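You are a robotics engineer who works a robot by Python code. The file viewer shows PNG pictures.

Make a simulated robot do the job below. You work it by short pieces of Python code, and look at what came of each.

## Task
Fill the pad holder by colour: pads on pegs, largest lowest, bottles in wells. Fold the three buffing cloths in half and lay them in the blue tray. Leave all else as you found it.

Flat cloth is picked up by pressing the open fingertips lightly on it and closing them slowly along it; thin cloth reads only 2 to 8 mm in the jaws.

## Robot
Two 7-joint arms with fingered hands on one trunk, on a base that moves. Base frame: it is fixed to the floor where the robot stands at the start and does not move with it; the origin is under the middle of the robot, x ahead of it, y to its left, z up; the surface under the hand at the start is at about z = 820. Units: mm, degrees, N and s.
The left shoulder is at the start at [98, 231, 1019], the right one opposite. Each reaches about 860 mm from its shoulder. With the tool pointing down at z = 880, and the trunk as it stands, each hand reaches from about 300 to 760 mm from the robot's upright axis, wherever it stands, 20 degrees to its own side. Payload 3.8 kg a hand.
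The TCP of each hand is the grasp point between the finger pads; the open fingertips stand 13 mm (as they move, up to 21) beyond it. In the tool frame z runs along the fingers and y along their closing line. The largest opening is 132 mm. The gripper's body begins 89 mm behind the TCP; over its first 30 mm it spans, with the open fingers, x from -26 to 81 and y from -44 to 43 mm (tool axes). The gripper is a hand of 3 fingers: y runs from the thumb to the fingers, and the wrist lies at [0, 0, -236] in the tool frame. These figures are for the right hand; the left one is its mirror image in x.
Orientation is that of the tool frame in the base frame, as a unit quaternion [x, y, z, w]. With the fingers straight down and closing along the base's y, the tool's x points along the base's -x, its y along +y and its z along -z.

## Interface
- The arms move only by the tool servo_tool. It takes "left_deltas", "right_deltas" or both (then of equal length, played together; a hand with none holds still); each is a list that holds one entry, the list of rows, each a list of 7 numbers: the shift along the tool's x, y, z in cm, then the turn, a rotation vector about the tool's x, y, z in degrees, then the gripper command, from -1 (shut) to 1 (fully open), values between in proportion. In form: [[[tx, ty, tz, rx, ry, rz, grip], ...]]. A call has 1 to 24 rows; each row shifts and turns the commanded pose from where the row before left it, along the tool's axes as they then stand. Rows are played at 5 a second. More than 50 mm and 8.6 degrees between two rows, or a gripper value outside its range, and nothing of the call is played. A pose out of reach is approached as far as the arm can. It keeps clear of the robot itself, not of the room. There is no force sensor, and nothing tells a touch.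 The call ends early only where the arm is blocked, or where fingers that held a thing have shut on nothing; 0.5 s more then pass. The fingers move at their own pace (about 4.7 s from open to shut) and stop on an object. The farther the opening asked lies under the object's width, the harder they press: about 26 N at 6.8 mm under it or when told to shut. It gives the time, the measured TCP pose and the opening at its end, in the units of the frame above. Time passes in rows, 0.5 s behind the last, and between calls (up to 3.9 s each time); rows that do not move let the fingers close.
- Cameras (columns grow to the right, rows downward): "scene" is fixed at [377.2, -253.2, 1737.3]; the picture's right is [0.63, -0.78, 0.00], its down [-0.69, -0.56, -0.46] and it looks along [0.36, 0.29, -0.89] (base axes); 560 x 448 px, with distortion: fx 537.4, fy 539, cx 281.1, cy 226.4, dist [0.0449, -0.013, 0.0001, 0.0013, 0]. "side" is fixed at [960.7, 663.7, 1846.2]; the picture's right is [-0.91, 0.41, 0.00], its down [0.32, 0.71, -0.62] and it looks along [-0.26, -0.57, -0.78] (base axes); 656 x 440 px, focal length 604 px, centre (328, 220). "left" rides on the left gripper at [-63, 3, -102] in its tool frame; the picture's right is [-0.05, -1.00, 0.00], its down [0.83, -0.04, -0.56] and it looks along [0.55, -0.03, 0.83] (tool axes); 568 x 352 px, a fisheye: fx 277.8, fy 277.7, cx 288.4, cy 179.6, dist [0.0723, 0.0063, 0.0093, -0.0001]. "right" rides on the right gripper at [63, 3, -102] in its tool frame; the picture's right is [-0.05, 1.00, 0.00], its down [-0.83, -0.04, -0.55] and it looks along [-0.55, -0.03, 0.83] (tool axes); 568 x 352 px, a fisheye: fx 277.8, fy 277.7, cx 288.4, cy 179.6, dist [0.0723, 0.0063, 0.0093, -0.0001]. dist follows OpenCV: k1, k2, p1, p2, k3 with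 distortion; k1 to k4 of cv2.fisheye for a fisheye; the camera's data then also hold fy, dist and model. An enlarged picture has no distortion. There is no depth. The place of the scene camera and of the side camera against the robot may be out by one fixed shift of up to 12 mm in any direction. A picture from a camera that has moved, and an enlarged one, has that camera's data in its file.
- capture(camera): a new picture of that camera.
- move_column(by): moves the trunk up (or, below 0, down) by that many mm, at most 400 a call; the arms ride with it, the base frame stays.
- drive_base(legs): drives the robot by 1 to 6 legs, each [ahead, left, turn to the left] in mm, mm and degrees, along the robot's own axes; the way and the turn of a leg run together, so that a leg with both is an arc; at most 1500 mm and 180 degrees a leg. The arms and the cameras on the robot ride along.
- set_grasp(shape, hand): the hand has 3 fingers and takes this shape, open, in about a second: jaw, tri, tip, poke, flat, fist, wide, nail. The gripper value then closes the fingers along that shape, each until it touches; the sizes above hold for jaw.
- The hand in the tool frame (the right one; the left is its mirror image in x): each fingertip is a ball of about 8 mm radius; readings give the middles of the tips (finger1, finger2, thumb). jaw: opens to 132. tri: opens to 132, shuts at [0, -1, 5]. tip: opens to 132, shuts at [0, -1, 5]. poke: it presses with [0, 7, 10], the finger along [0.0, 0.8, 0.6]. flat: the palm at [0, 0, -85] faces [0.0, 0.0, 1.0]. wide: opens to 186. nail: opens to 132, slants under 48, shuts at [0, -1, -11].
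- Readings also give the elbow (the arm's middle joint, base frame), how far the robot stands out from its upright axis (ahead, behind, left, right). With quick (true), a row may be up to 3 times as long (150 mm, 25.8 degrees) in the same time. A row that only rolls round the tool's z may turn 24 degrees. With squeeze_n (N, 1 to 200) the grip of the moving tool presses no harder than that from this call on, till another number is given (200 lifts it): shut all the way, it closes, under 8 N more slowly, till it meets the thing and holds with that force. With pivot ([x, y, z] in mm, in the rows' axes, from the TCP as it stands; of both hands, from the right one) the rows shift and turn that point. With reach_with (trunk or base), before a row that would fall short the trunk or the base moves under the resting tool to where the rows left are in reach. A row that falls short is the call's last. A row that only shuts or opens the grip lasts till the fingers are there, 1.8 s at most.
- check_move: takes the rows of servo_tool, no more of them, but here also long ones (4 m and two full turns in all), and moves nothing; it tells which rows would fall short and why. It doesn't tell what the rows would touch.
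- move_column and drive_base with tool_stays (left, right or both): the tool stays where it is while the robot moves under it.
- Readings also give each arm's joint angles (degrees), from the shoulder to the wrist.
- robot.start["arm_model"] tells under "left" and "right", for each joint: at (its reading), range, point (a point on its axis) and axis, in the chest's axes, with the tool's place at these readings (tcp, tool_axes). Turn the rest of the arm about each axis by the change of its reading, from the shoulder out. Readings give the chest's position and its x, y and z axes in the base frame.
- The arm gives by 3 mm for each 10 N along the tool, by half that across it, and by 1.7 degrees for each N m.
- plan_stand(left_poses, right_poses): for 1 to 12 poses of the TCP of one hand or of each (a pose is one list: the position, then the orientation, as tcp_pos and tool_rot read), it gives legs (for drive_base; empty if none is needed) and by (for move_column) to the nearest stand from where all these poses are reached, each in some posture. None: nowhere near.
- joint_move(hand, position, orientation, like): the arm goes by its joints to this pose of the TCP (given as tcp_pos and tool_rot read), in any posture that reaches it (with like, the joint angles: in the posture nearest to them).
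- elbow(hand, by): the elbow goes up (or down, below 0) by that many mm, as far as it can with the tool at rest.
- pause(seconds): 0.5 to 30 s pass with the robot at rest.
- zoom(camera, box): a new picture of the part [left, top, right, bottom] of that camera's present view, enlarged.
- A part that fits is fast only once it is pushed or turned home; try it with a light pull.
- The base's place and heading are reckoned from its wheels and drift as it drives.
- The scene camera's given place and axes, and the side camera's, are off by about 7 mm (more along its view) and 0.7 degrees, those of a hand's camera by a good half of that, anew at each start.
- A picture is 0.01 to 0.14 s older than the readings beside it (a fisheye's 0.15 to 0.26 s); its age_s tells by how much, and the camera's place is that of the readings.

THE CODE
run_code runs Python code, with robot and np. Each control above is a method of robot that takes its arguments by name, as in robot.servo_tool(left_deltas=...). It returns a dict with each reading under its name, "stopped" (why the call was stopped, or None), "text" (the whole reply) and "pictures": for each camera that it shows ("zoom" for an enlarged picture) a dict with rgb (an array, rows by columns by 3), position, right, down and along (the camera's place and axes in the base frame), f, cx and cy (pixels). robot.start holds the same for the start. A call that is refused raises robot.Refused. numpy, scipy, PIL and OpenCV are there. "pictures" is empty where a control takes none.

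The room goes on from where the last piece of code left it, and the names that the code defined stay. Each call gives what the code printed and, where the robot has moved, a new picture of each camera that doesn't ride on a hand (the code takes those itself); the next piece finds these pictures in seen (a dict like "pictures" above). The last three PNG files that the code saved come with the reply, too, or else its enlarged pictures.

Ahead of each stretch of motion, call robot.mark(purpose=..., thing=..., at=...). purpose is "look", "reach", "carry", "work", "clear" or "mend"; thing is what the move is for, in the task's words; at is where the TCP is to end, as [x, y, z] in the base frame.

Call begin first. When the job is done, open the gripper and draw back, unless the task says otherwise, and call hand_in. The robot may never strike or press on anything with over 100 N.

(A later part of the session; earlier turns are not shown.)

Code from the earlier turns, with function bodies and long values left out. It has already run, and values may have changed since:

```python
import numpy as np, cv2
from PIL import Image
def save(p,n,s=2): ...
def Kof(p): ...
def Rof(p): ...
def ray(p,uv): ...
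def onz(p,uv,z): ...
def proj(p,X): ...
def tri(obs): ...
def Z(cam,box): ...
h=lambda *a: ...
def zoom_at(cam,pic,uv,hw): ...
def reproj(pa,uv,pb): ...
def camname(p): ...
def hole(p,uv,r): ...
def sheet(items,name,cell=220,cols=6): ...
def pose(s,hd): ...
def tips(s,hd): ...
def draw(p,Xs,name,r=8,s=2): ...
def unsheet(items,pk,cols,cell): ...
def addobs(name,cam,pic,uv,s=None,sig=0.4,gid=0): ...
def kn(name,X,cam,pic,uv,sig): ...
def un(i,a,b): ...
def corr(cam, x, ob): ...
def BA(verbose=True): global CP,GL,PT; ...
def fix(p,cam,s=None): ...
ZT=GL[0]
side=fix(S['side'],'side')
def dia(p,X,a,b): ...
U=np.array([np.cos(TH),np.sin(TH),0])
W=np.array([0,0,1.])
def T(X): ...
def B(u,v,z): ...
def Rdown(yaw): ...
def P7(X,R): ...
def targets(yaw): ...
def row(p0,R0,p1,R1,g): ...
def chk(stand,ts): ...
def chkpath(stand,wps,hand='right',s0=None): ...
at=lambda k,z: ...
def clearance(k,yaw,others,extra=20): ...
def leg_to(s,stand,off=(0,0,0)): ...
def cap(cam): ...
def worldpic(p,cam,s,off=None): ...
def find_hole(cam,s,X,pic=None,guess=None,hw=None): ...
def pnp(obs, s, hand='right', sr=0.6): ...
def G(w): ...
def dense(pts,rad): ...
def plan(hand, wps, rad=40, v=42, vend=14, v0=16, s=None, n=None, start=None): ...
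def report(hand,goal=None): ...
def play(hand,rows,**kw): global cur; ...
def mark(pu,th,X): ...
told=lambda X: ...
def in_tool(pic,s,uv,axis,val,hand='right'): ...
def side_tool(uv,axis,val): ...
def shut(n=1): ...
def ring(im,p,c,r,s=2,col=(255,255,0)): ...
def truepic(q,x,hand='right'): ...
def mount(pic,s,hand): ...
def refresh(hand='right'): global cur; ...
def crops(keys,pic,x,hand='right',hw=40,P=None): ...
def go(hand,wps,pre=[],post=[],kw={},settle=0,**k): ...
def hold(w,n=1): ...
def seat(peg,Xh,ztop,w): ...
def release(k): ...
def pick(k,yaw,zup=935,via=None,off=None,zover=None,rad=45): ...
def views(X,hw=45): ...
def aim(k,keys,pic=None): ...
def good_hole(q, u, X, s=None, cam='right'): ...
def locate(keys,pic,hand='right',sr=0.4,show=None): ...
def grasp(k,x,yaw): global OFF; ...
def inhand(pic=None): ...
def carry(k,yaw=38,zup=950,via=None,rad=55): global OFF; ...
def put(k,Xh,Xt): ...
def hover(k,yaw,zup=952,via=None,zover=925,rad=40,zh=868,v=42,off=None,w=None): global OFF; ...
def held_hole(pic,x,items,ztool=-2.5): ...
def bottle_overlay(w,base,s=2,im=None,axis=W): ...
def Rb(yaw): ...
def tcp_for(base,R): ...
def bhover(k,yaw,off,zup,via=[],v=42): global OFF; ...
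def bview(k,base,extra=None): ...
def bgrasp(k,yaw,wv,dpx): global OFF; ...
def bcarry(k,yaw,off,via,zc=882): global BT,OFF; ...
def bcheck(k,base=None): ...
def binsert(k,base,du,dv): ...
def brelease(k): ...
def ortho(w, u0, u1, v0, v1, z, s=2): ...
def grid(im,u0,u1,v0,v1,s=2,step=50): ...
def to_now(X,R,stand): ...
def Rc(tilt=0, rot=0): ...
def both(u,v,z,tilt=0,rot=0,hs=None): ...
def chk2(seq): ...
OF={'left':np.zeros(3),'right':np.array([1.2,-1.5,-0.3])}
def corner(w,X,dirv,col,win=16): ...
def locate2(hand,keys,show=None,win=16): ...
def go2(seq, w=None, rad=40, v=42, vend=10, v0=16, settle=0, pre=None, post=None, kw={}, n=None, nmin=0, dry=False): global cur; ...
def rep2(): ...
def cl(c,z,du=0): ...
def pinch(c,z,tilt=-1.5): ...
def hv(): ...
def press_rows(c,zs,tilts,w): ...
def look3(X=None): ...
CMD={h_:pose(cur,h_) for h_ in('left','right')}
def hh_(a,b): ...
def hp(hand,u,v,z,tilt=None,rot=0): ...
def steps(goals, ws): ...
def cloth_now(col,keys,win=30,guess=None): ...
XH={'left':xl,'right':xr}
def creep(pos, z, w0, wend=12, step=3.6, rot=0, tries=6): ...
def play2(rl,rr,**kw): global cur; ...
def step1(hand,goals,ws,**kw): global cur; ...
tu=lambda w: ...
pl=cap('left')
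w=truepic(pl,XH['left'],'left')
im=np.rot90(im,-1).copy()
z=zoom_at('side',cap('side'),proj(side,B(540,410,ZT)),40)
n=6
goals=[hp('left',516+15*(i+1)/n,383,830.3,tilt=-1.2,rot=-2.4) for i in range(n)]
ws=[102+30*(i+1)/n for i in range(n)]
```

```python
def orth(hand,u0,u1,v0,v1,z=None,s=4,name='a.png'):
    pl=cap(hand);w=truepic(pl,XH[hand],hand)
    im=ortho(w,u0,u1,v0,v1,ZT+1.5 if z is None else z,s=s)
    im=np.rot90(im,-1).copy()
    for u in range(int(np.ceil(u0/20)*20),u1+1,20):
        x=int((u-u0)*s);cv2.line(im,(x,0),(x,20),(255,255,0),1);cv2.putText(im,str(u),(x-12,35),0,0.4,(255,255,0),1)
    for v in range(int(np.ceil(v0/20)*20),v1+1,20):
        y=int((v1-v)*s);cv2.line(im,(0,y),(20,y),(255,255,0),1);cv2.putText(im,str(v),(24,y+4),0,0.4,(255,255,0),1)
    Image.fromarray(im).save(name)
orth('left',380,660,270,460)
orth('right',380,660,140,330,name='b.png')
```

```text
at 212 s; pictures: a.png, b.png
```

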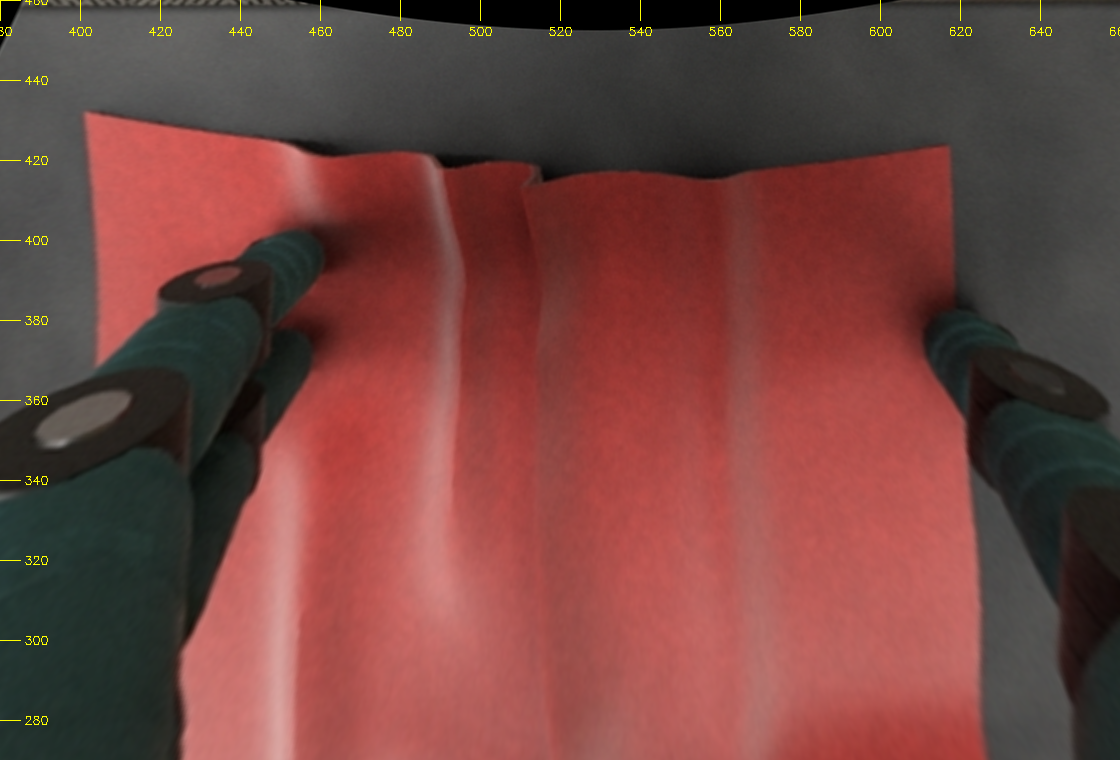

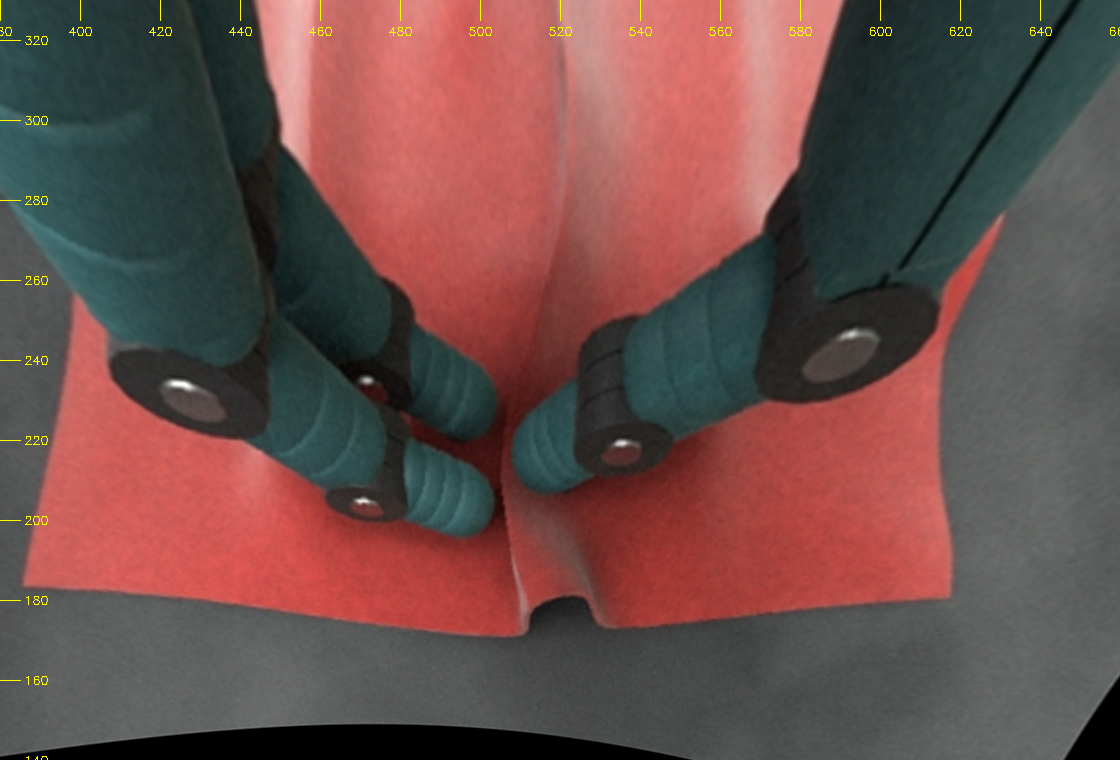

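```python
mark('reach','red buffing cloth',B(511,382,831.5))
goals=[];ws=[]
N=20
for i in range(N):
    t=(i+1)/N
    z=830.3+20*min(1,(i+1)/3)
    goals.append(hp('left',531-20*max(0,(t-0.1)/0.9),383-t,z,tilt=-1.2,rot=-2.4));ws.append(132 if i<1 else 21)
for z in (843,837,833.5,831.4): goals.append(hp('left',511,382,z,tilt=-1.2,rot=-2.4));ws.append(21)
step1('left',goals,ws)
orth('left',440,600,320,440,s=6)
```

```text
left t 216.7 [513.1 381.7 832.2] open 20.2 tips [[-12.4, 18.5, 5.0], [11.9, 19.5, 4.9], [0.5, -18.9, 4.4]] j [141.3, 66.8, -93.7, 131.6, -71.8, 75.5, 87.7] err [ 2.1 -0.3  0.8] 0.34
right t 216.7 [507.5 213.3 832.1] open 8.6 tips [[12.2, 11.0, 4.2], [-12.1, 10.6, 4.4], [-0.6, -8.3, 3.1]] j [124.4, 57.6, -72.3, 127.8, -76.7, 89.1, 100.7] err [0.5 0.3 1.3] 0.35
at 217 s; pictures: scene, side, a.png
```

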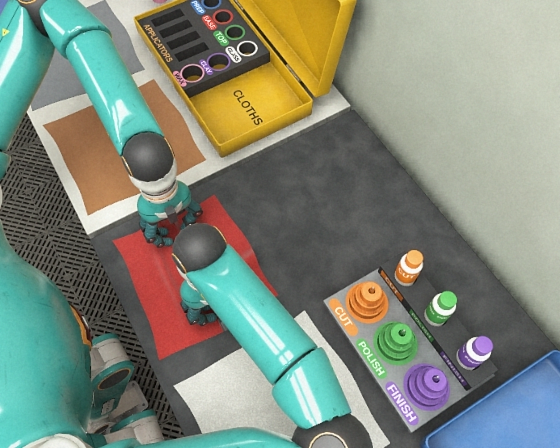

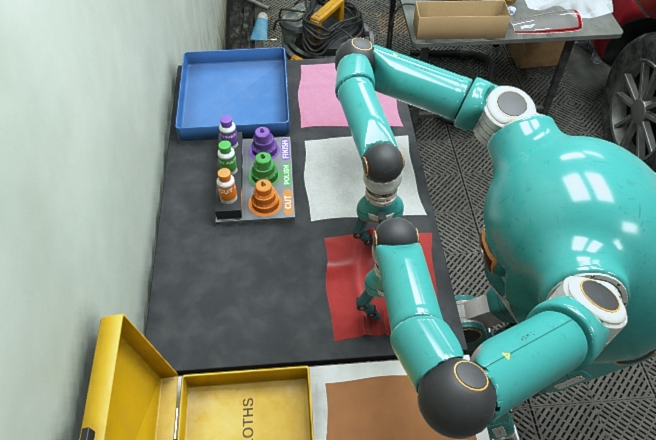

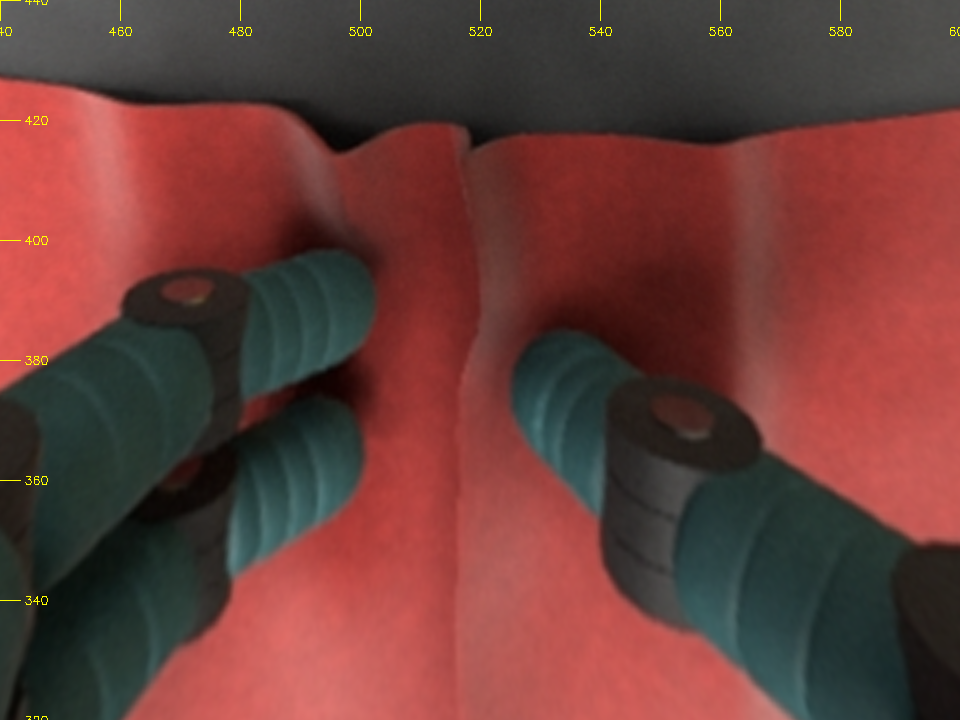

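```python
mark('work','red buffing cloth',B(512,382,832))
gl=[hp('left',511,382,z,tilt=-1.2,rot=-2.4) for z in (831.4,831.4,831.6,832,832.2,832.4,832.4)]
pr,Rr=CMD['right']
gr=[(pr+W*dz,Rr) for dz in (0,0,0,0.6,1,1.4,1.4)]
steps({'left':gl,'right':gr},{'left':[17,13,9,5,0,0,0],'right':[12,12,12,5,0,0,0]})
look3()
```

```text
left t 218.8 [513.  381.2 832.1] open 0.7 tips [[-12.1, 1.7, 2.0], [11.5, 0.7, 1.6], [-0.3, 0.3, -0.6]] j [141.3, 66.8, -93.7, 131.5, -71.7, 75.5, 87.7] err [ 2.  -0.8 -0.3] 0.26
right t 218.8 [507.9 213.4 831.5] open 5.8 tips [[12.5, 4.8, 1.5], [-12.2, 5.0, 1.7], [0.5, -2.7, -0.4]] j [124.4, 57.6, -72.4, 127.8, -76.8, 89.1, 100.7] err [ 0.9  0.4 -0.7] 0.22
at 219 s; pictures: scene, side, a.png, b.png, c.png
```

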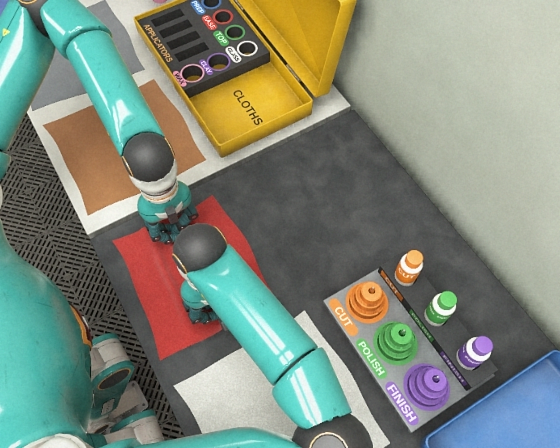

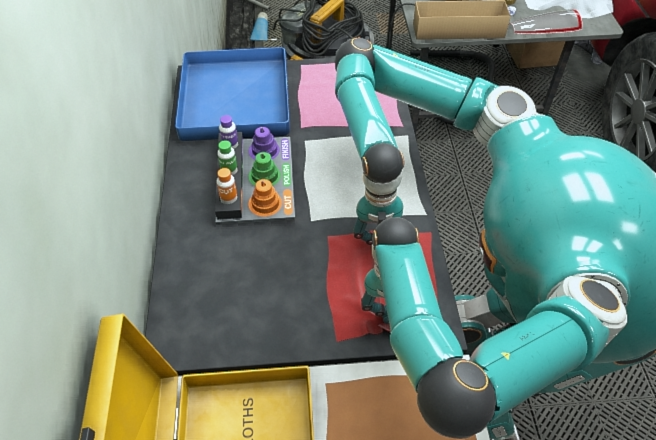

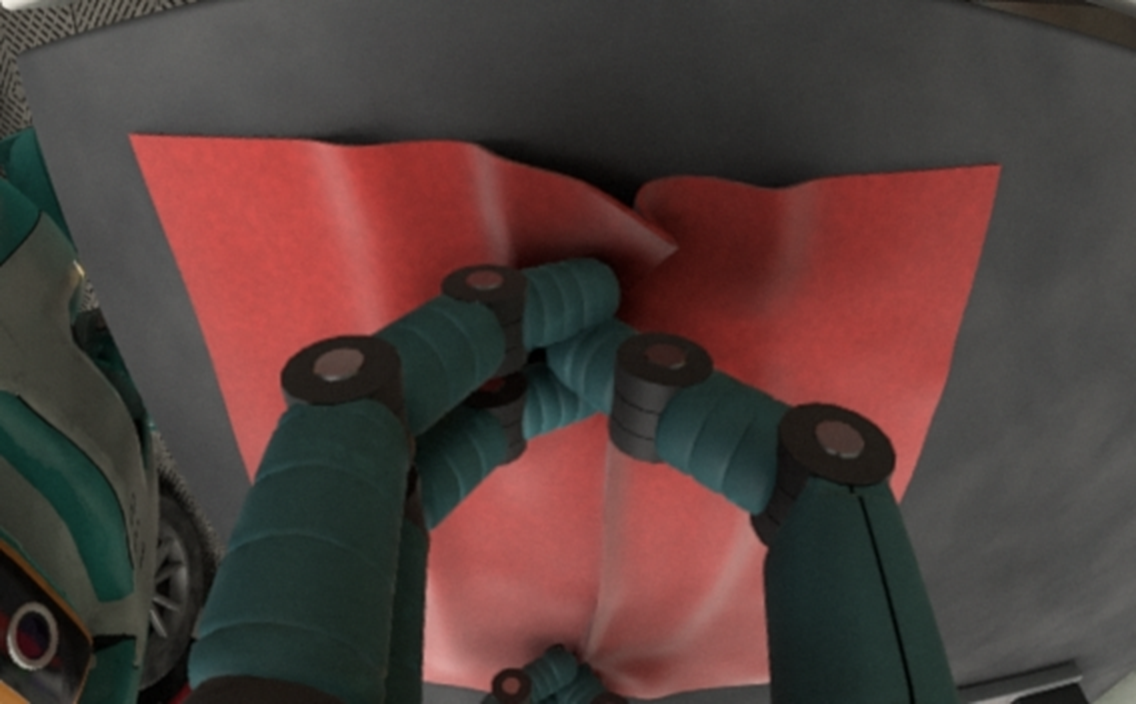

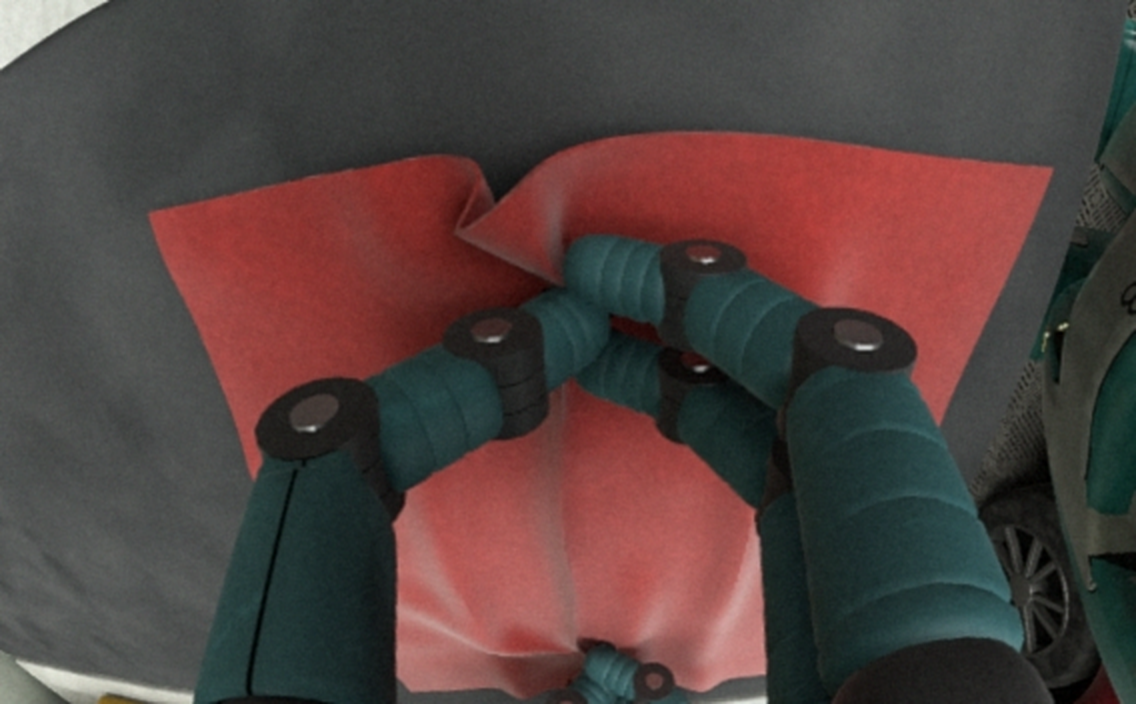

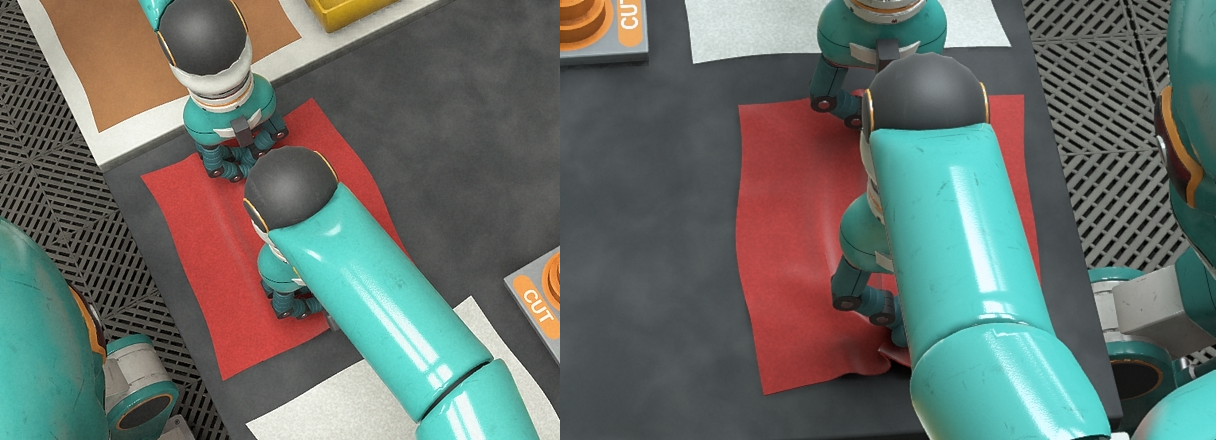

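```python
mark('work','red buffing cloth',B(510,298,900))
def lift2(dz,du=0):
    return {h_:(CMD[h_][0]+OF[h_]+W*dz+U*du,CMD[h_][1]) for h_ in('left','right')}
go2([lift2(60)],v=14,v0=5,vend=8,settle=1)
look3()
```

```text
STOPPED stopped in row 4 (right hand): the held thing left the tool; the commanded pose is now the measured one
left t 219.9 [513.4 382.4 881. ] open 0.0 tips [[-10.7, 0.4, 2.5], [11.7, 0.7, 2.8], [0.2, 1.7, -0.8]] j [146.8, 68.6, -90.9, 128.9, -63.9, 80.2, 84.6] err [0. 0. 0.] 0.00
right t 219.9 [507.1 212.6 880.2] open 0.0 tips [[11.9, 1.9, 5.2], [-12.1, 1.0, 5.5], [0.2, 3.0, 0.4]] j [129.1, 58.5, -68.3, 125.2, -69.6, 93.1, 99.6] err [0. 0. 0.] 0.00
Traceback (most recent call last):
  File "code99", line 5, in <module>
    go2([lift2(60)],v=14,v0=5,vend=8,settle=1)
    ~~~^^^^^^^^^^^^^^^^^^^^^^^^^^^^^^^^^^^^^^^
  File "code73", line 44, in go2
    if cur['stopped']: raise RuntimeError('stopped')
                       ^^^^^^^^^^^^^^^^^^^^^^^^^^^^^
RuntimeError: stopped
at 220 s; pictures: scene, side
```

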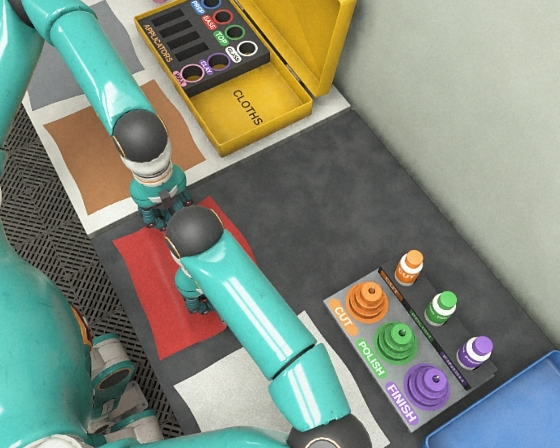

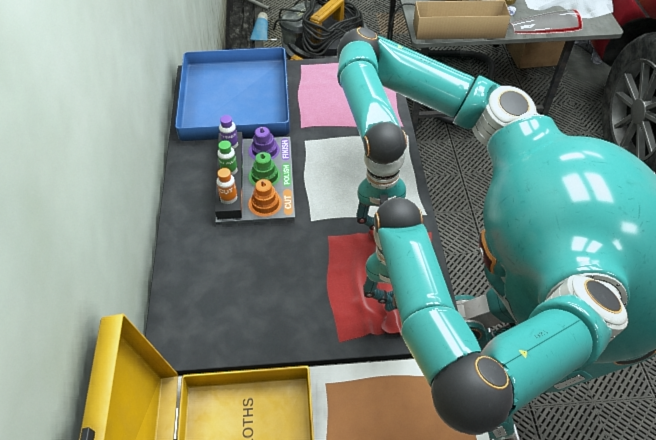

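```python
look3()
```

```text
at 221 s; pictures: a.png, b.png, c.png
```

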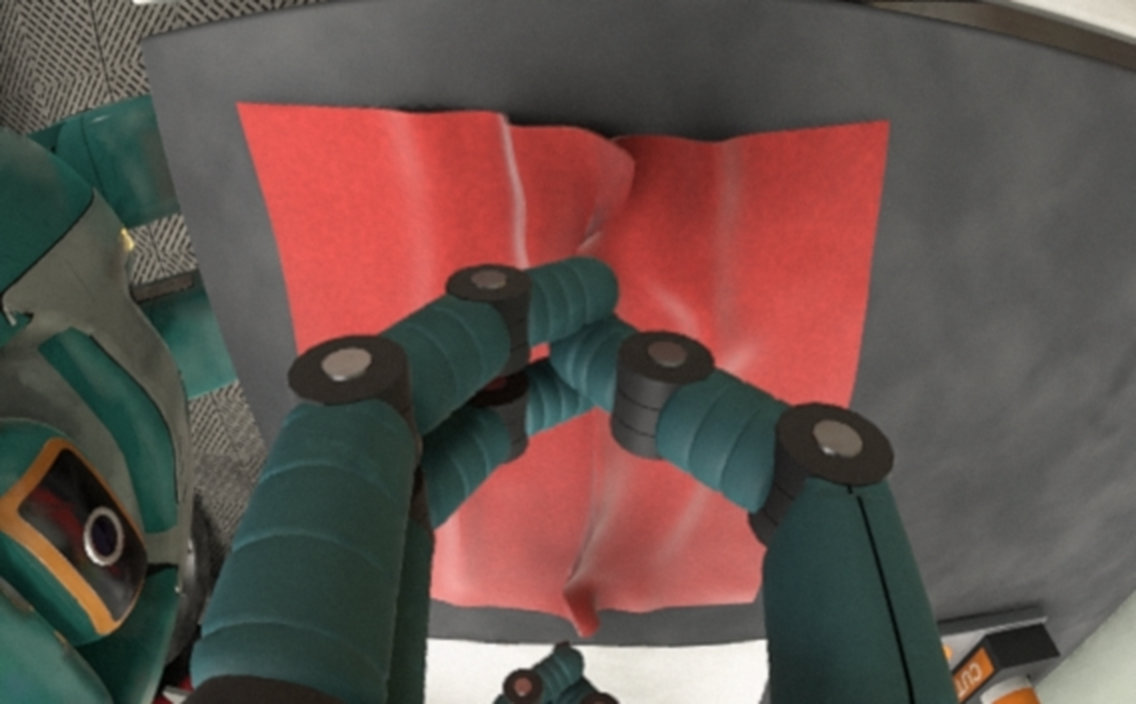

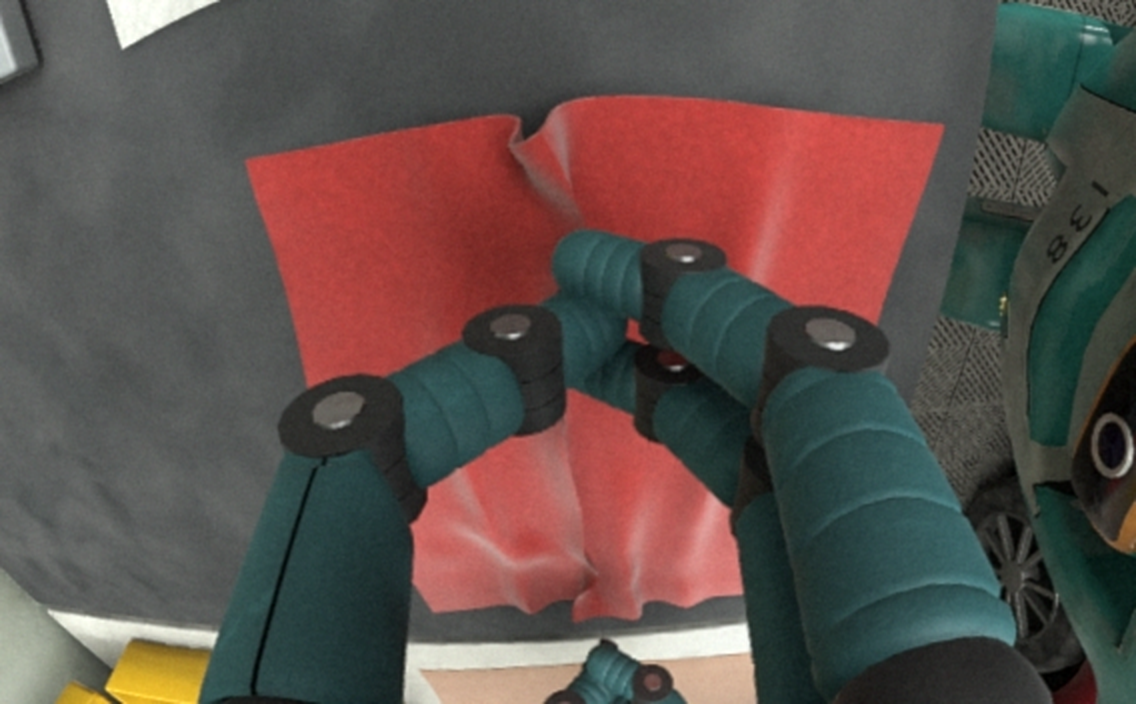

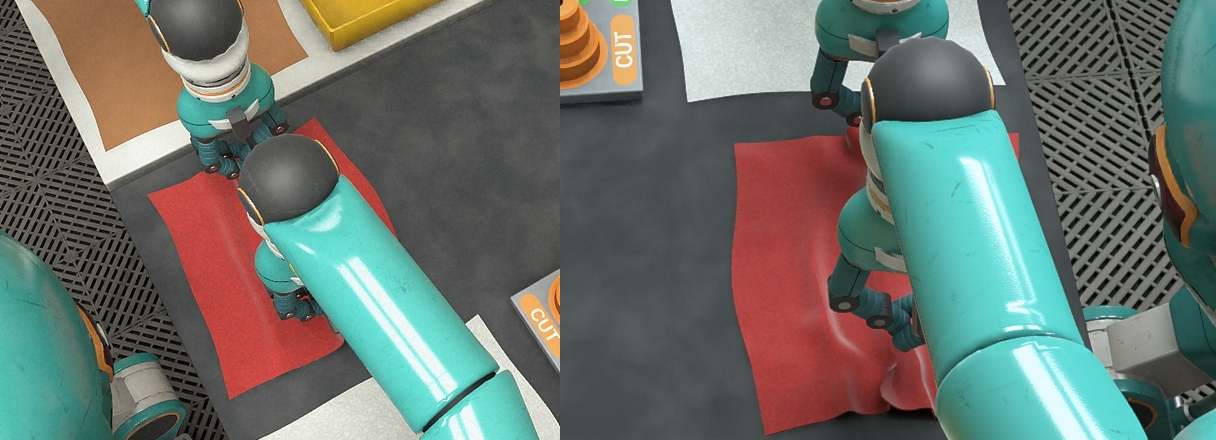

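```python
orth('left',370,650,250,460)
orth('right',370,650,140,350,name='b.png')
z=zoom_at('side',cap('side'),proj(side,B(520,310,ZT)),60);save(z,'c.png',2)
```

```text
at 221 s; pictures: a.png, b.png, c.png
```

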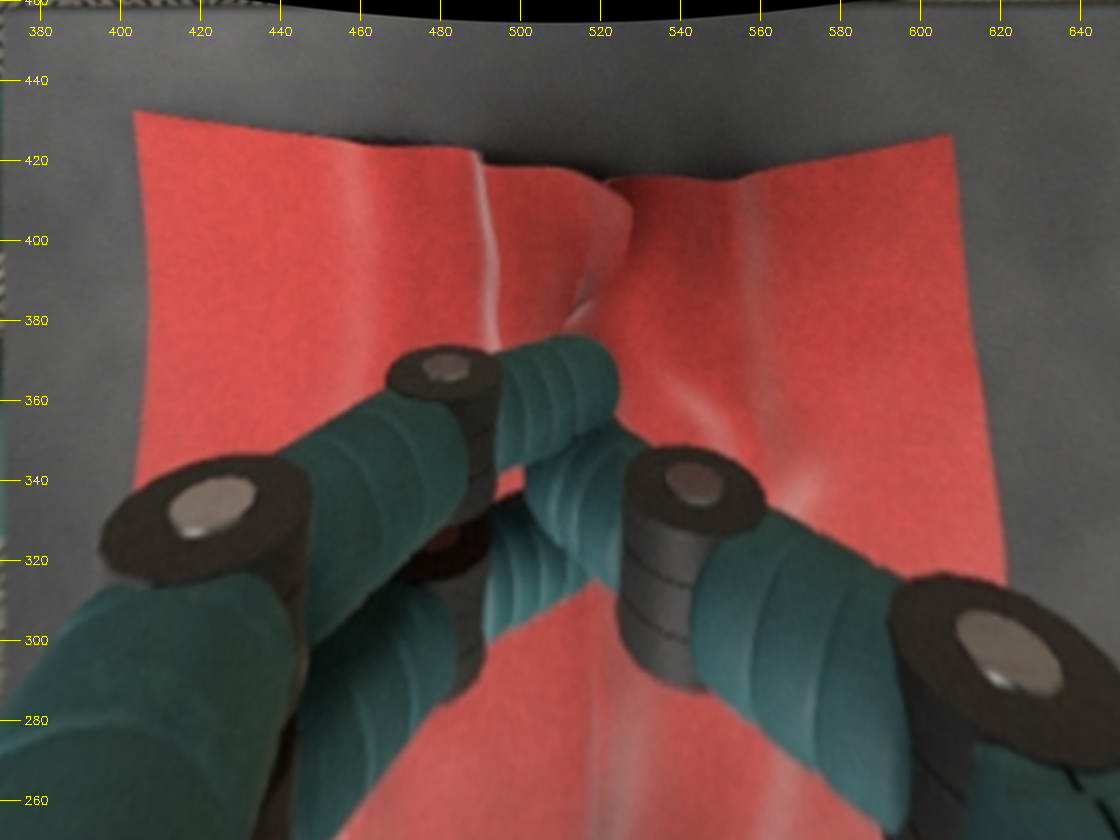

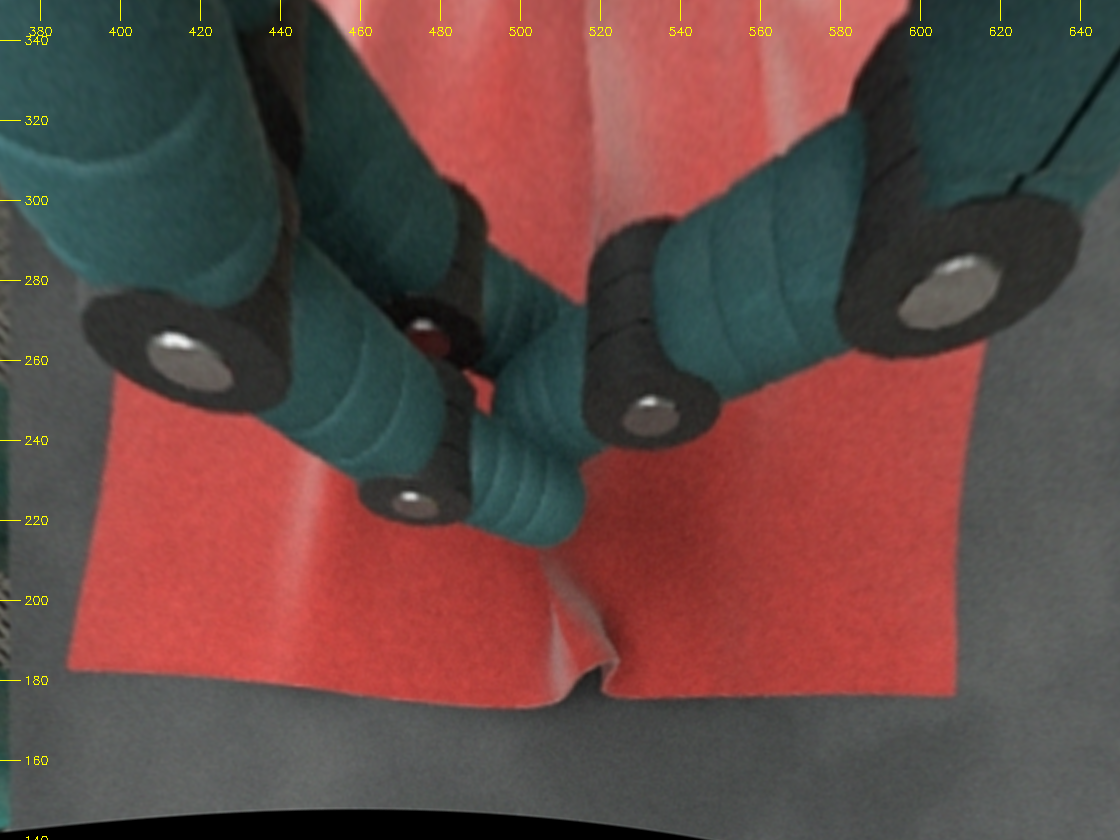

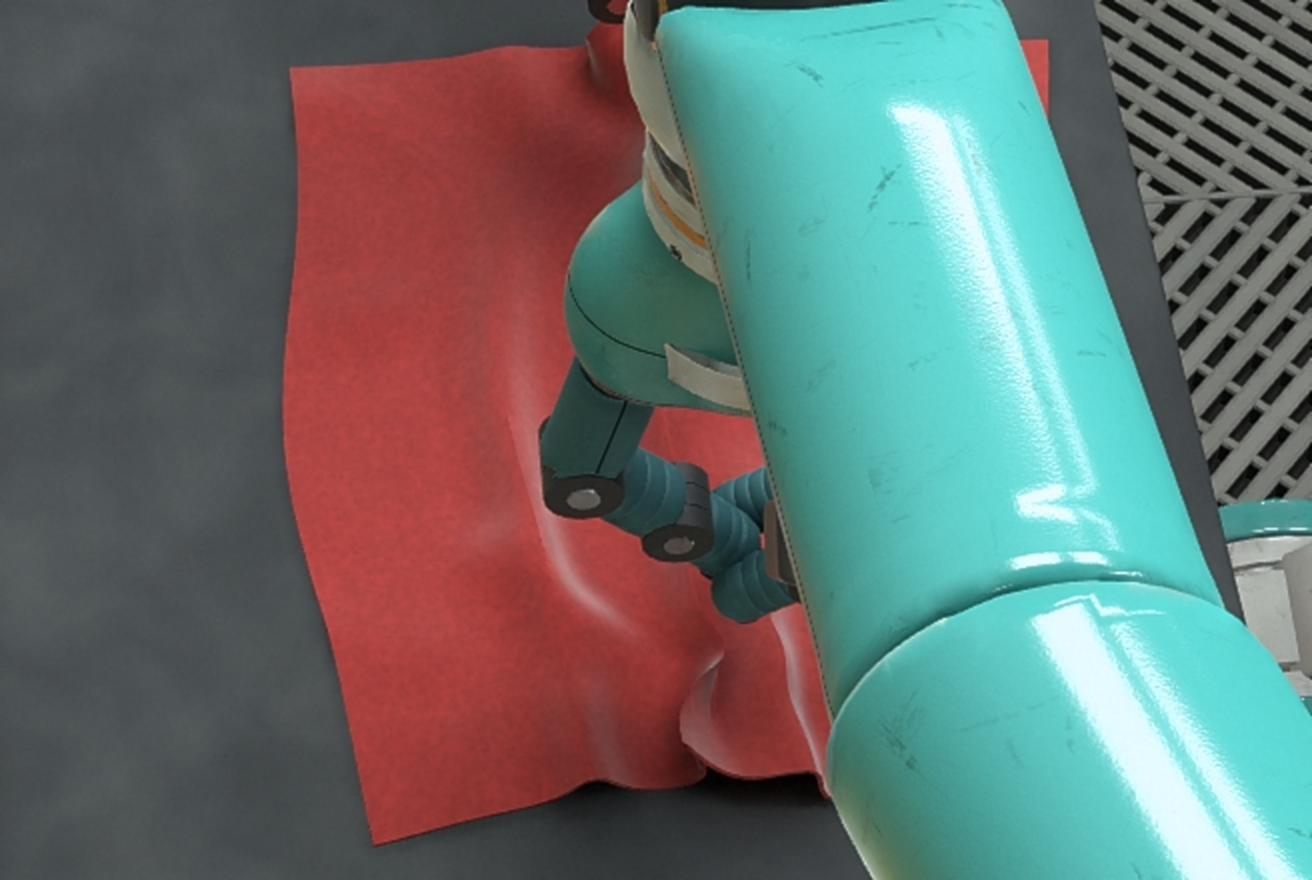

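```python
mark('mend','red buffing cloth',B(505,298,832))
P0={'left':(508.5,382),'right':(499.5,213)}
zs=[879,875,869,862,855,848,842,837.5,834.5,832.5,831.6,831.4]
p_now={h_:T(CMD[h_][0]+OF[h_]) for h_ in P0}
goals={h_:[] for h_ in P0};ws={h_:[] for h_ in P0}
for i,z in enumerate(zs):
    t=min(1,(i+1)/6)
    for h_ in P0:
        goals[h_].append(hp(h_,p_now[h_][0]+(P0[h_][0]-p_now[h_][0])*t,P0[h_][1],z,tilt=-2,rot=-2.4));ws[h_].append(45)
n=8
for i in range(n):
    w_=45-4*(i+1)
    for h_ in P0:
        goals[h_].append(hp(h_,P0[h_][0]-2*(i+1),P0[h_][1],831.4,tilt=-2,rot=-2.4));ws[h_].append(w_)
steps(goals,ws)
look3()
```

```text
left t 225.1 [492.8 382.1 831.1] open 10.1 tips [[-12.3, 9.2, 3.5], [11.3, 8.0, 3.2], [-0.4, -5.8, 0.3]] j [141.6, 67.2, -92.9, 135.0, -71.0, 74.9, 90.7] err [ 0.3  0.1 -0.3] 0.26
right t 225.1 [484.2 213.1 831.6] open 10.8 tips [[11.8, 7.5, 2.0], [-12.2, 6.2, 1.6], [0.3, -5.9, -1.8]] j [124.3, 57.0, -71.0, 131.4, -75.5, 89.3, 105.0] err [0.7 0.1 0.2] 0.18
at 226 s; pictures: scene, side, a.png, b.png, c.png
```

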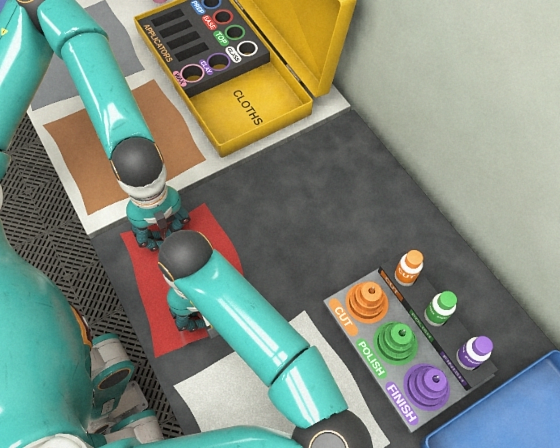

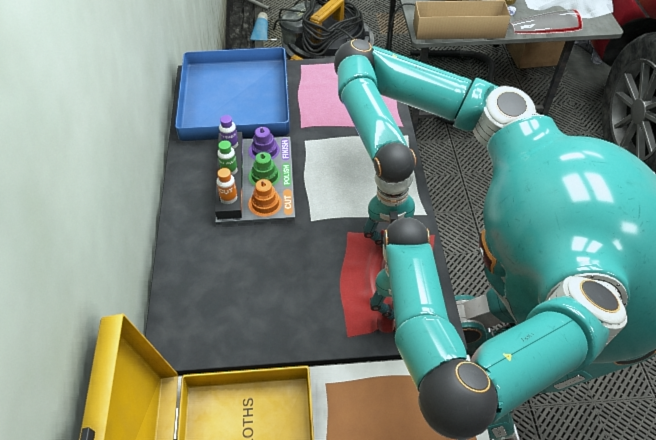

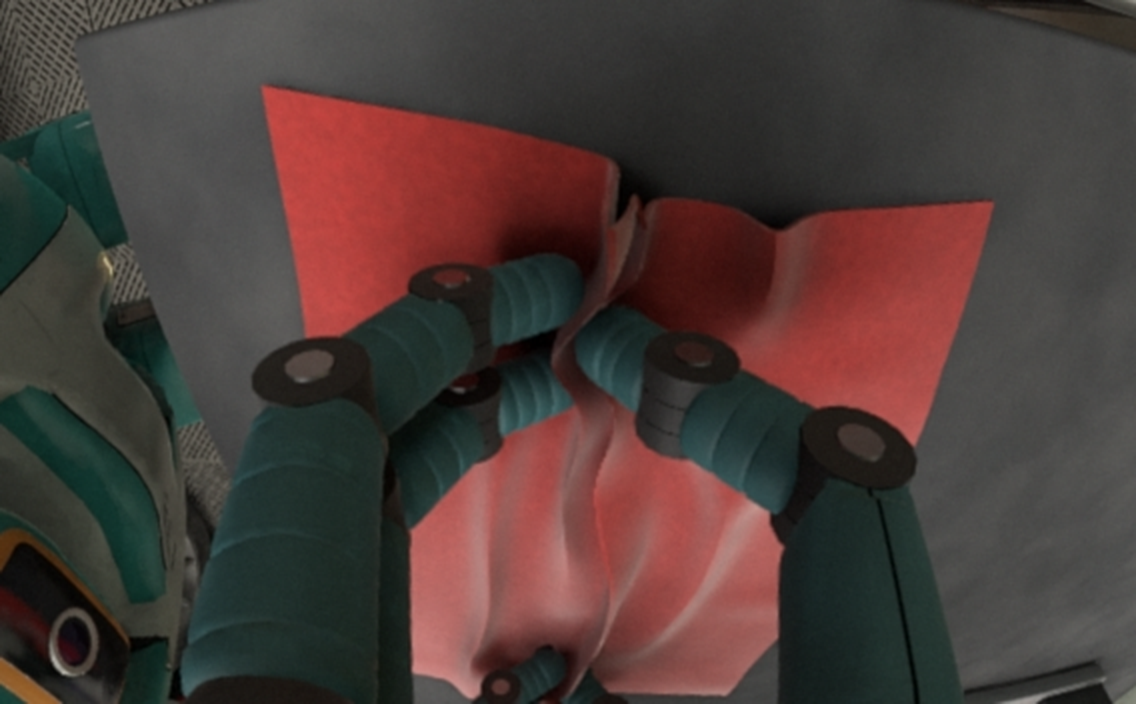

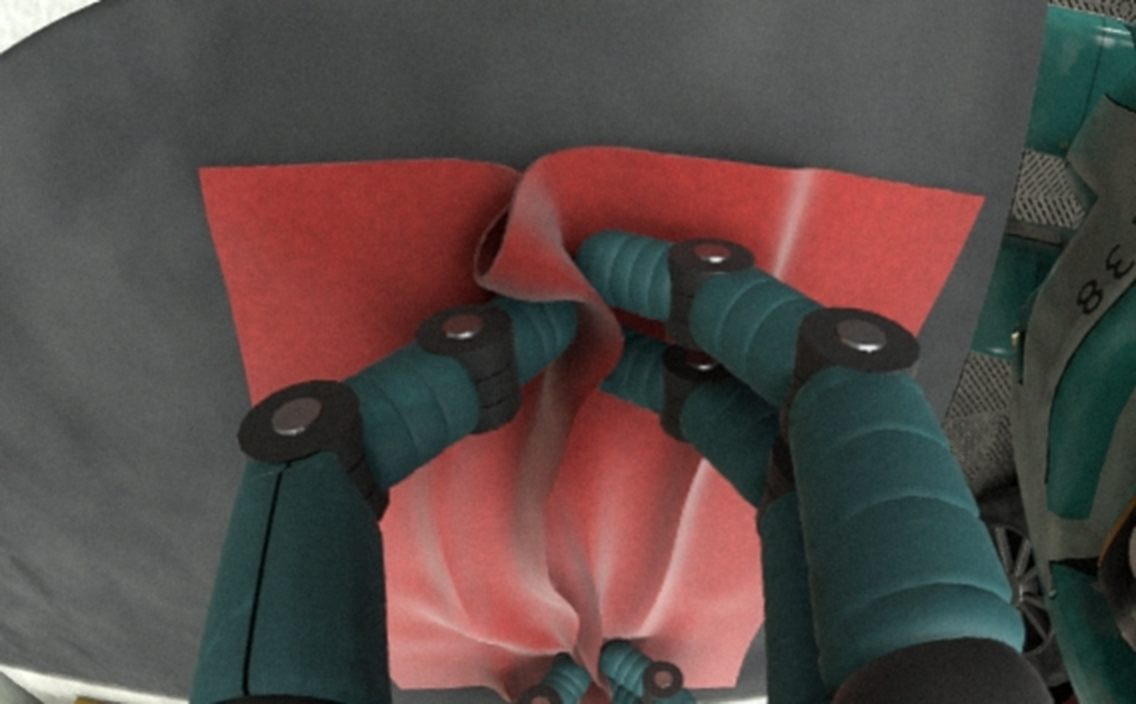

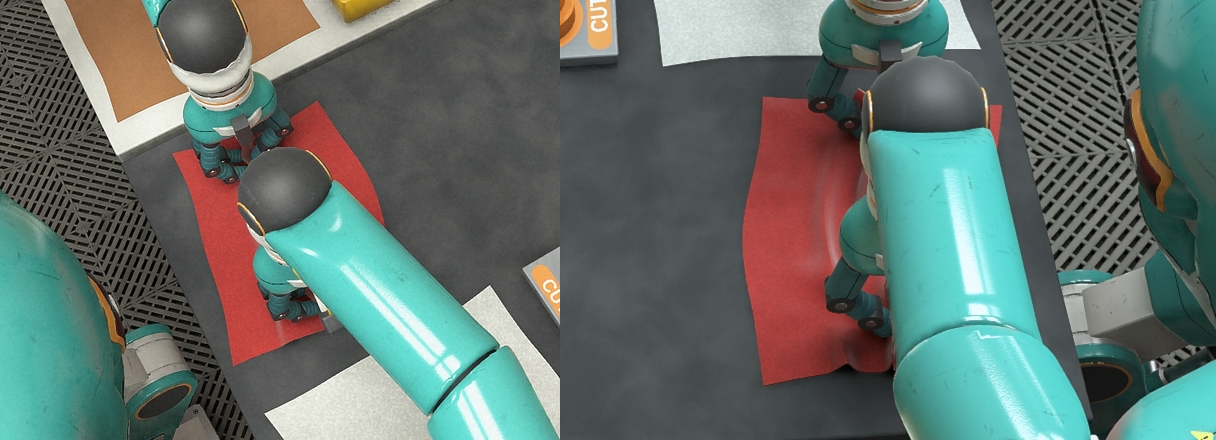

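```python
orth('left',370,650,270,460)
orth('right',370,650,140,330,name='b.png')
```

```text
at 226 s; pictures: a.png, b.png
```

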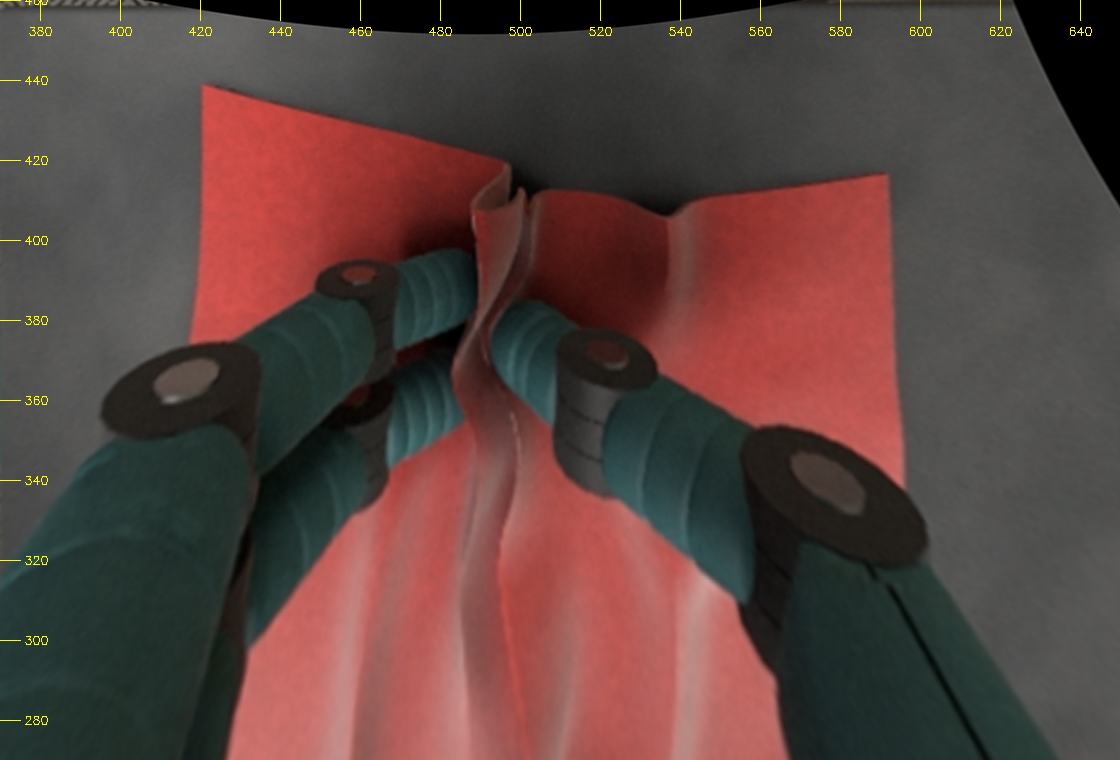

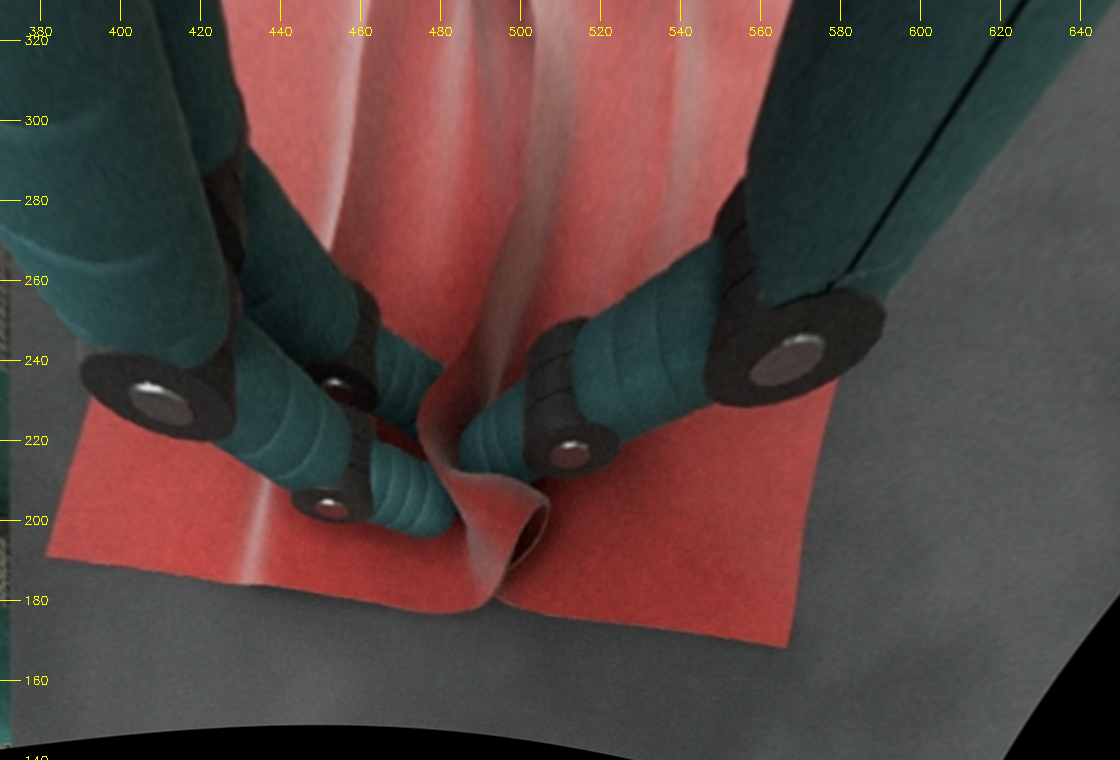

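```python
mark('mend','red buffing cloth',B(480,382,831.4))
n=7
goals=[hp('left',492.5-2*(i+1),382,831.2,tilt=min(1.5,-2+1.75*(i+1)),rot=-2.4) for i in range(n)]
step1('left',goals,[13+4*(i+1) for i in range(n)])
orth('left',370,650,270,460)
save(cap('right'),'b.png')
```

```text
left t 227.9 [479.4 381.6 832.9] open 46.8 tips [[-12.7, 33.9, 5.4], [11.6, 33.7, 4.4], [0.2, -29.2, 4.1]] j [144.3, 67.1, -93.7, 139.9, -73.8, 73.4, 96.4] err [ 0.9 -0.4  1.7] 0.35
right t 227.9 [484.2 212.9 832.4] open 5.0 tips [[12.1, 8.2, 5.2], [-11.5, 7.7, 5.4], [0.2, -10.6, 3.0]] j [124.3, 57.0, -71.0, 131.4, -75.5, 89.3, 105.0] err [ 0.7 -0.1  1. ] 0.18
at 228 s; pictures: scene, side, a.png, b.png
```

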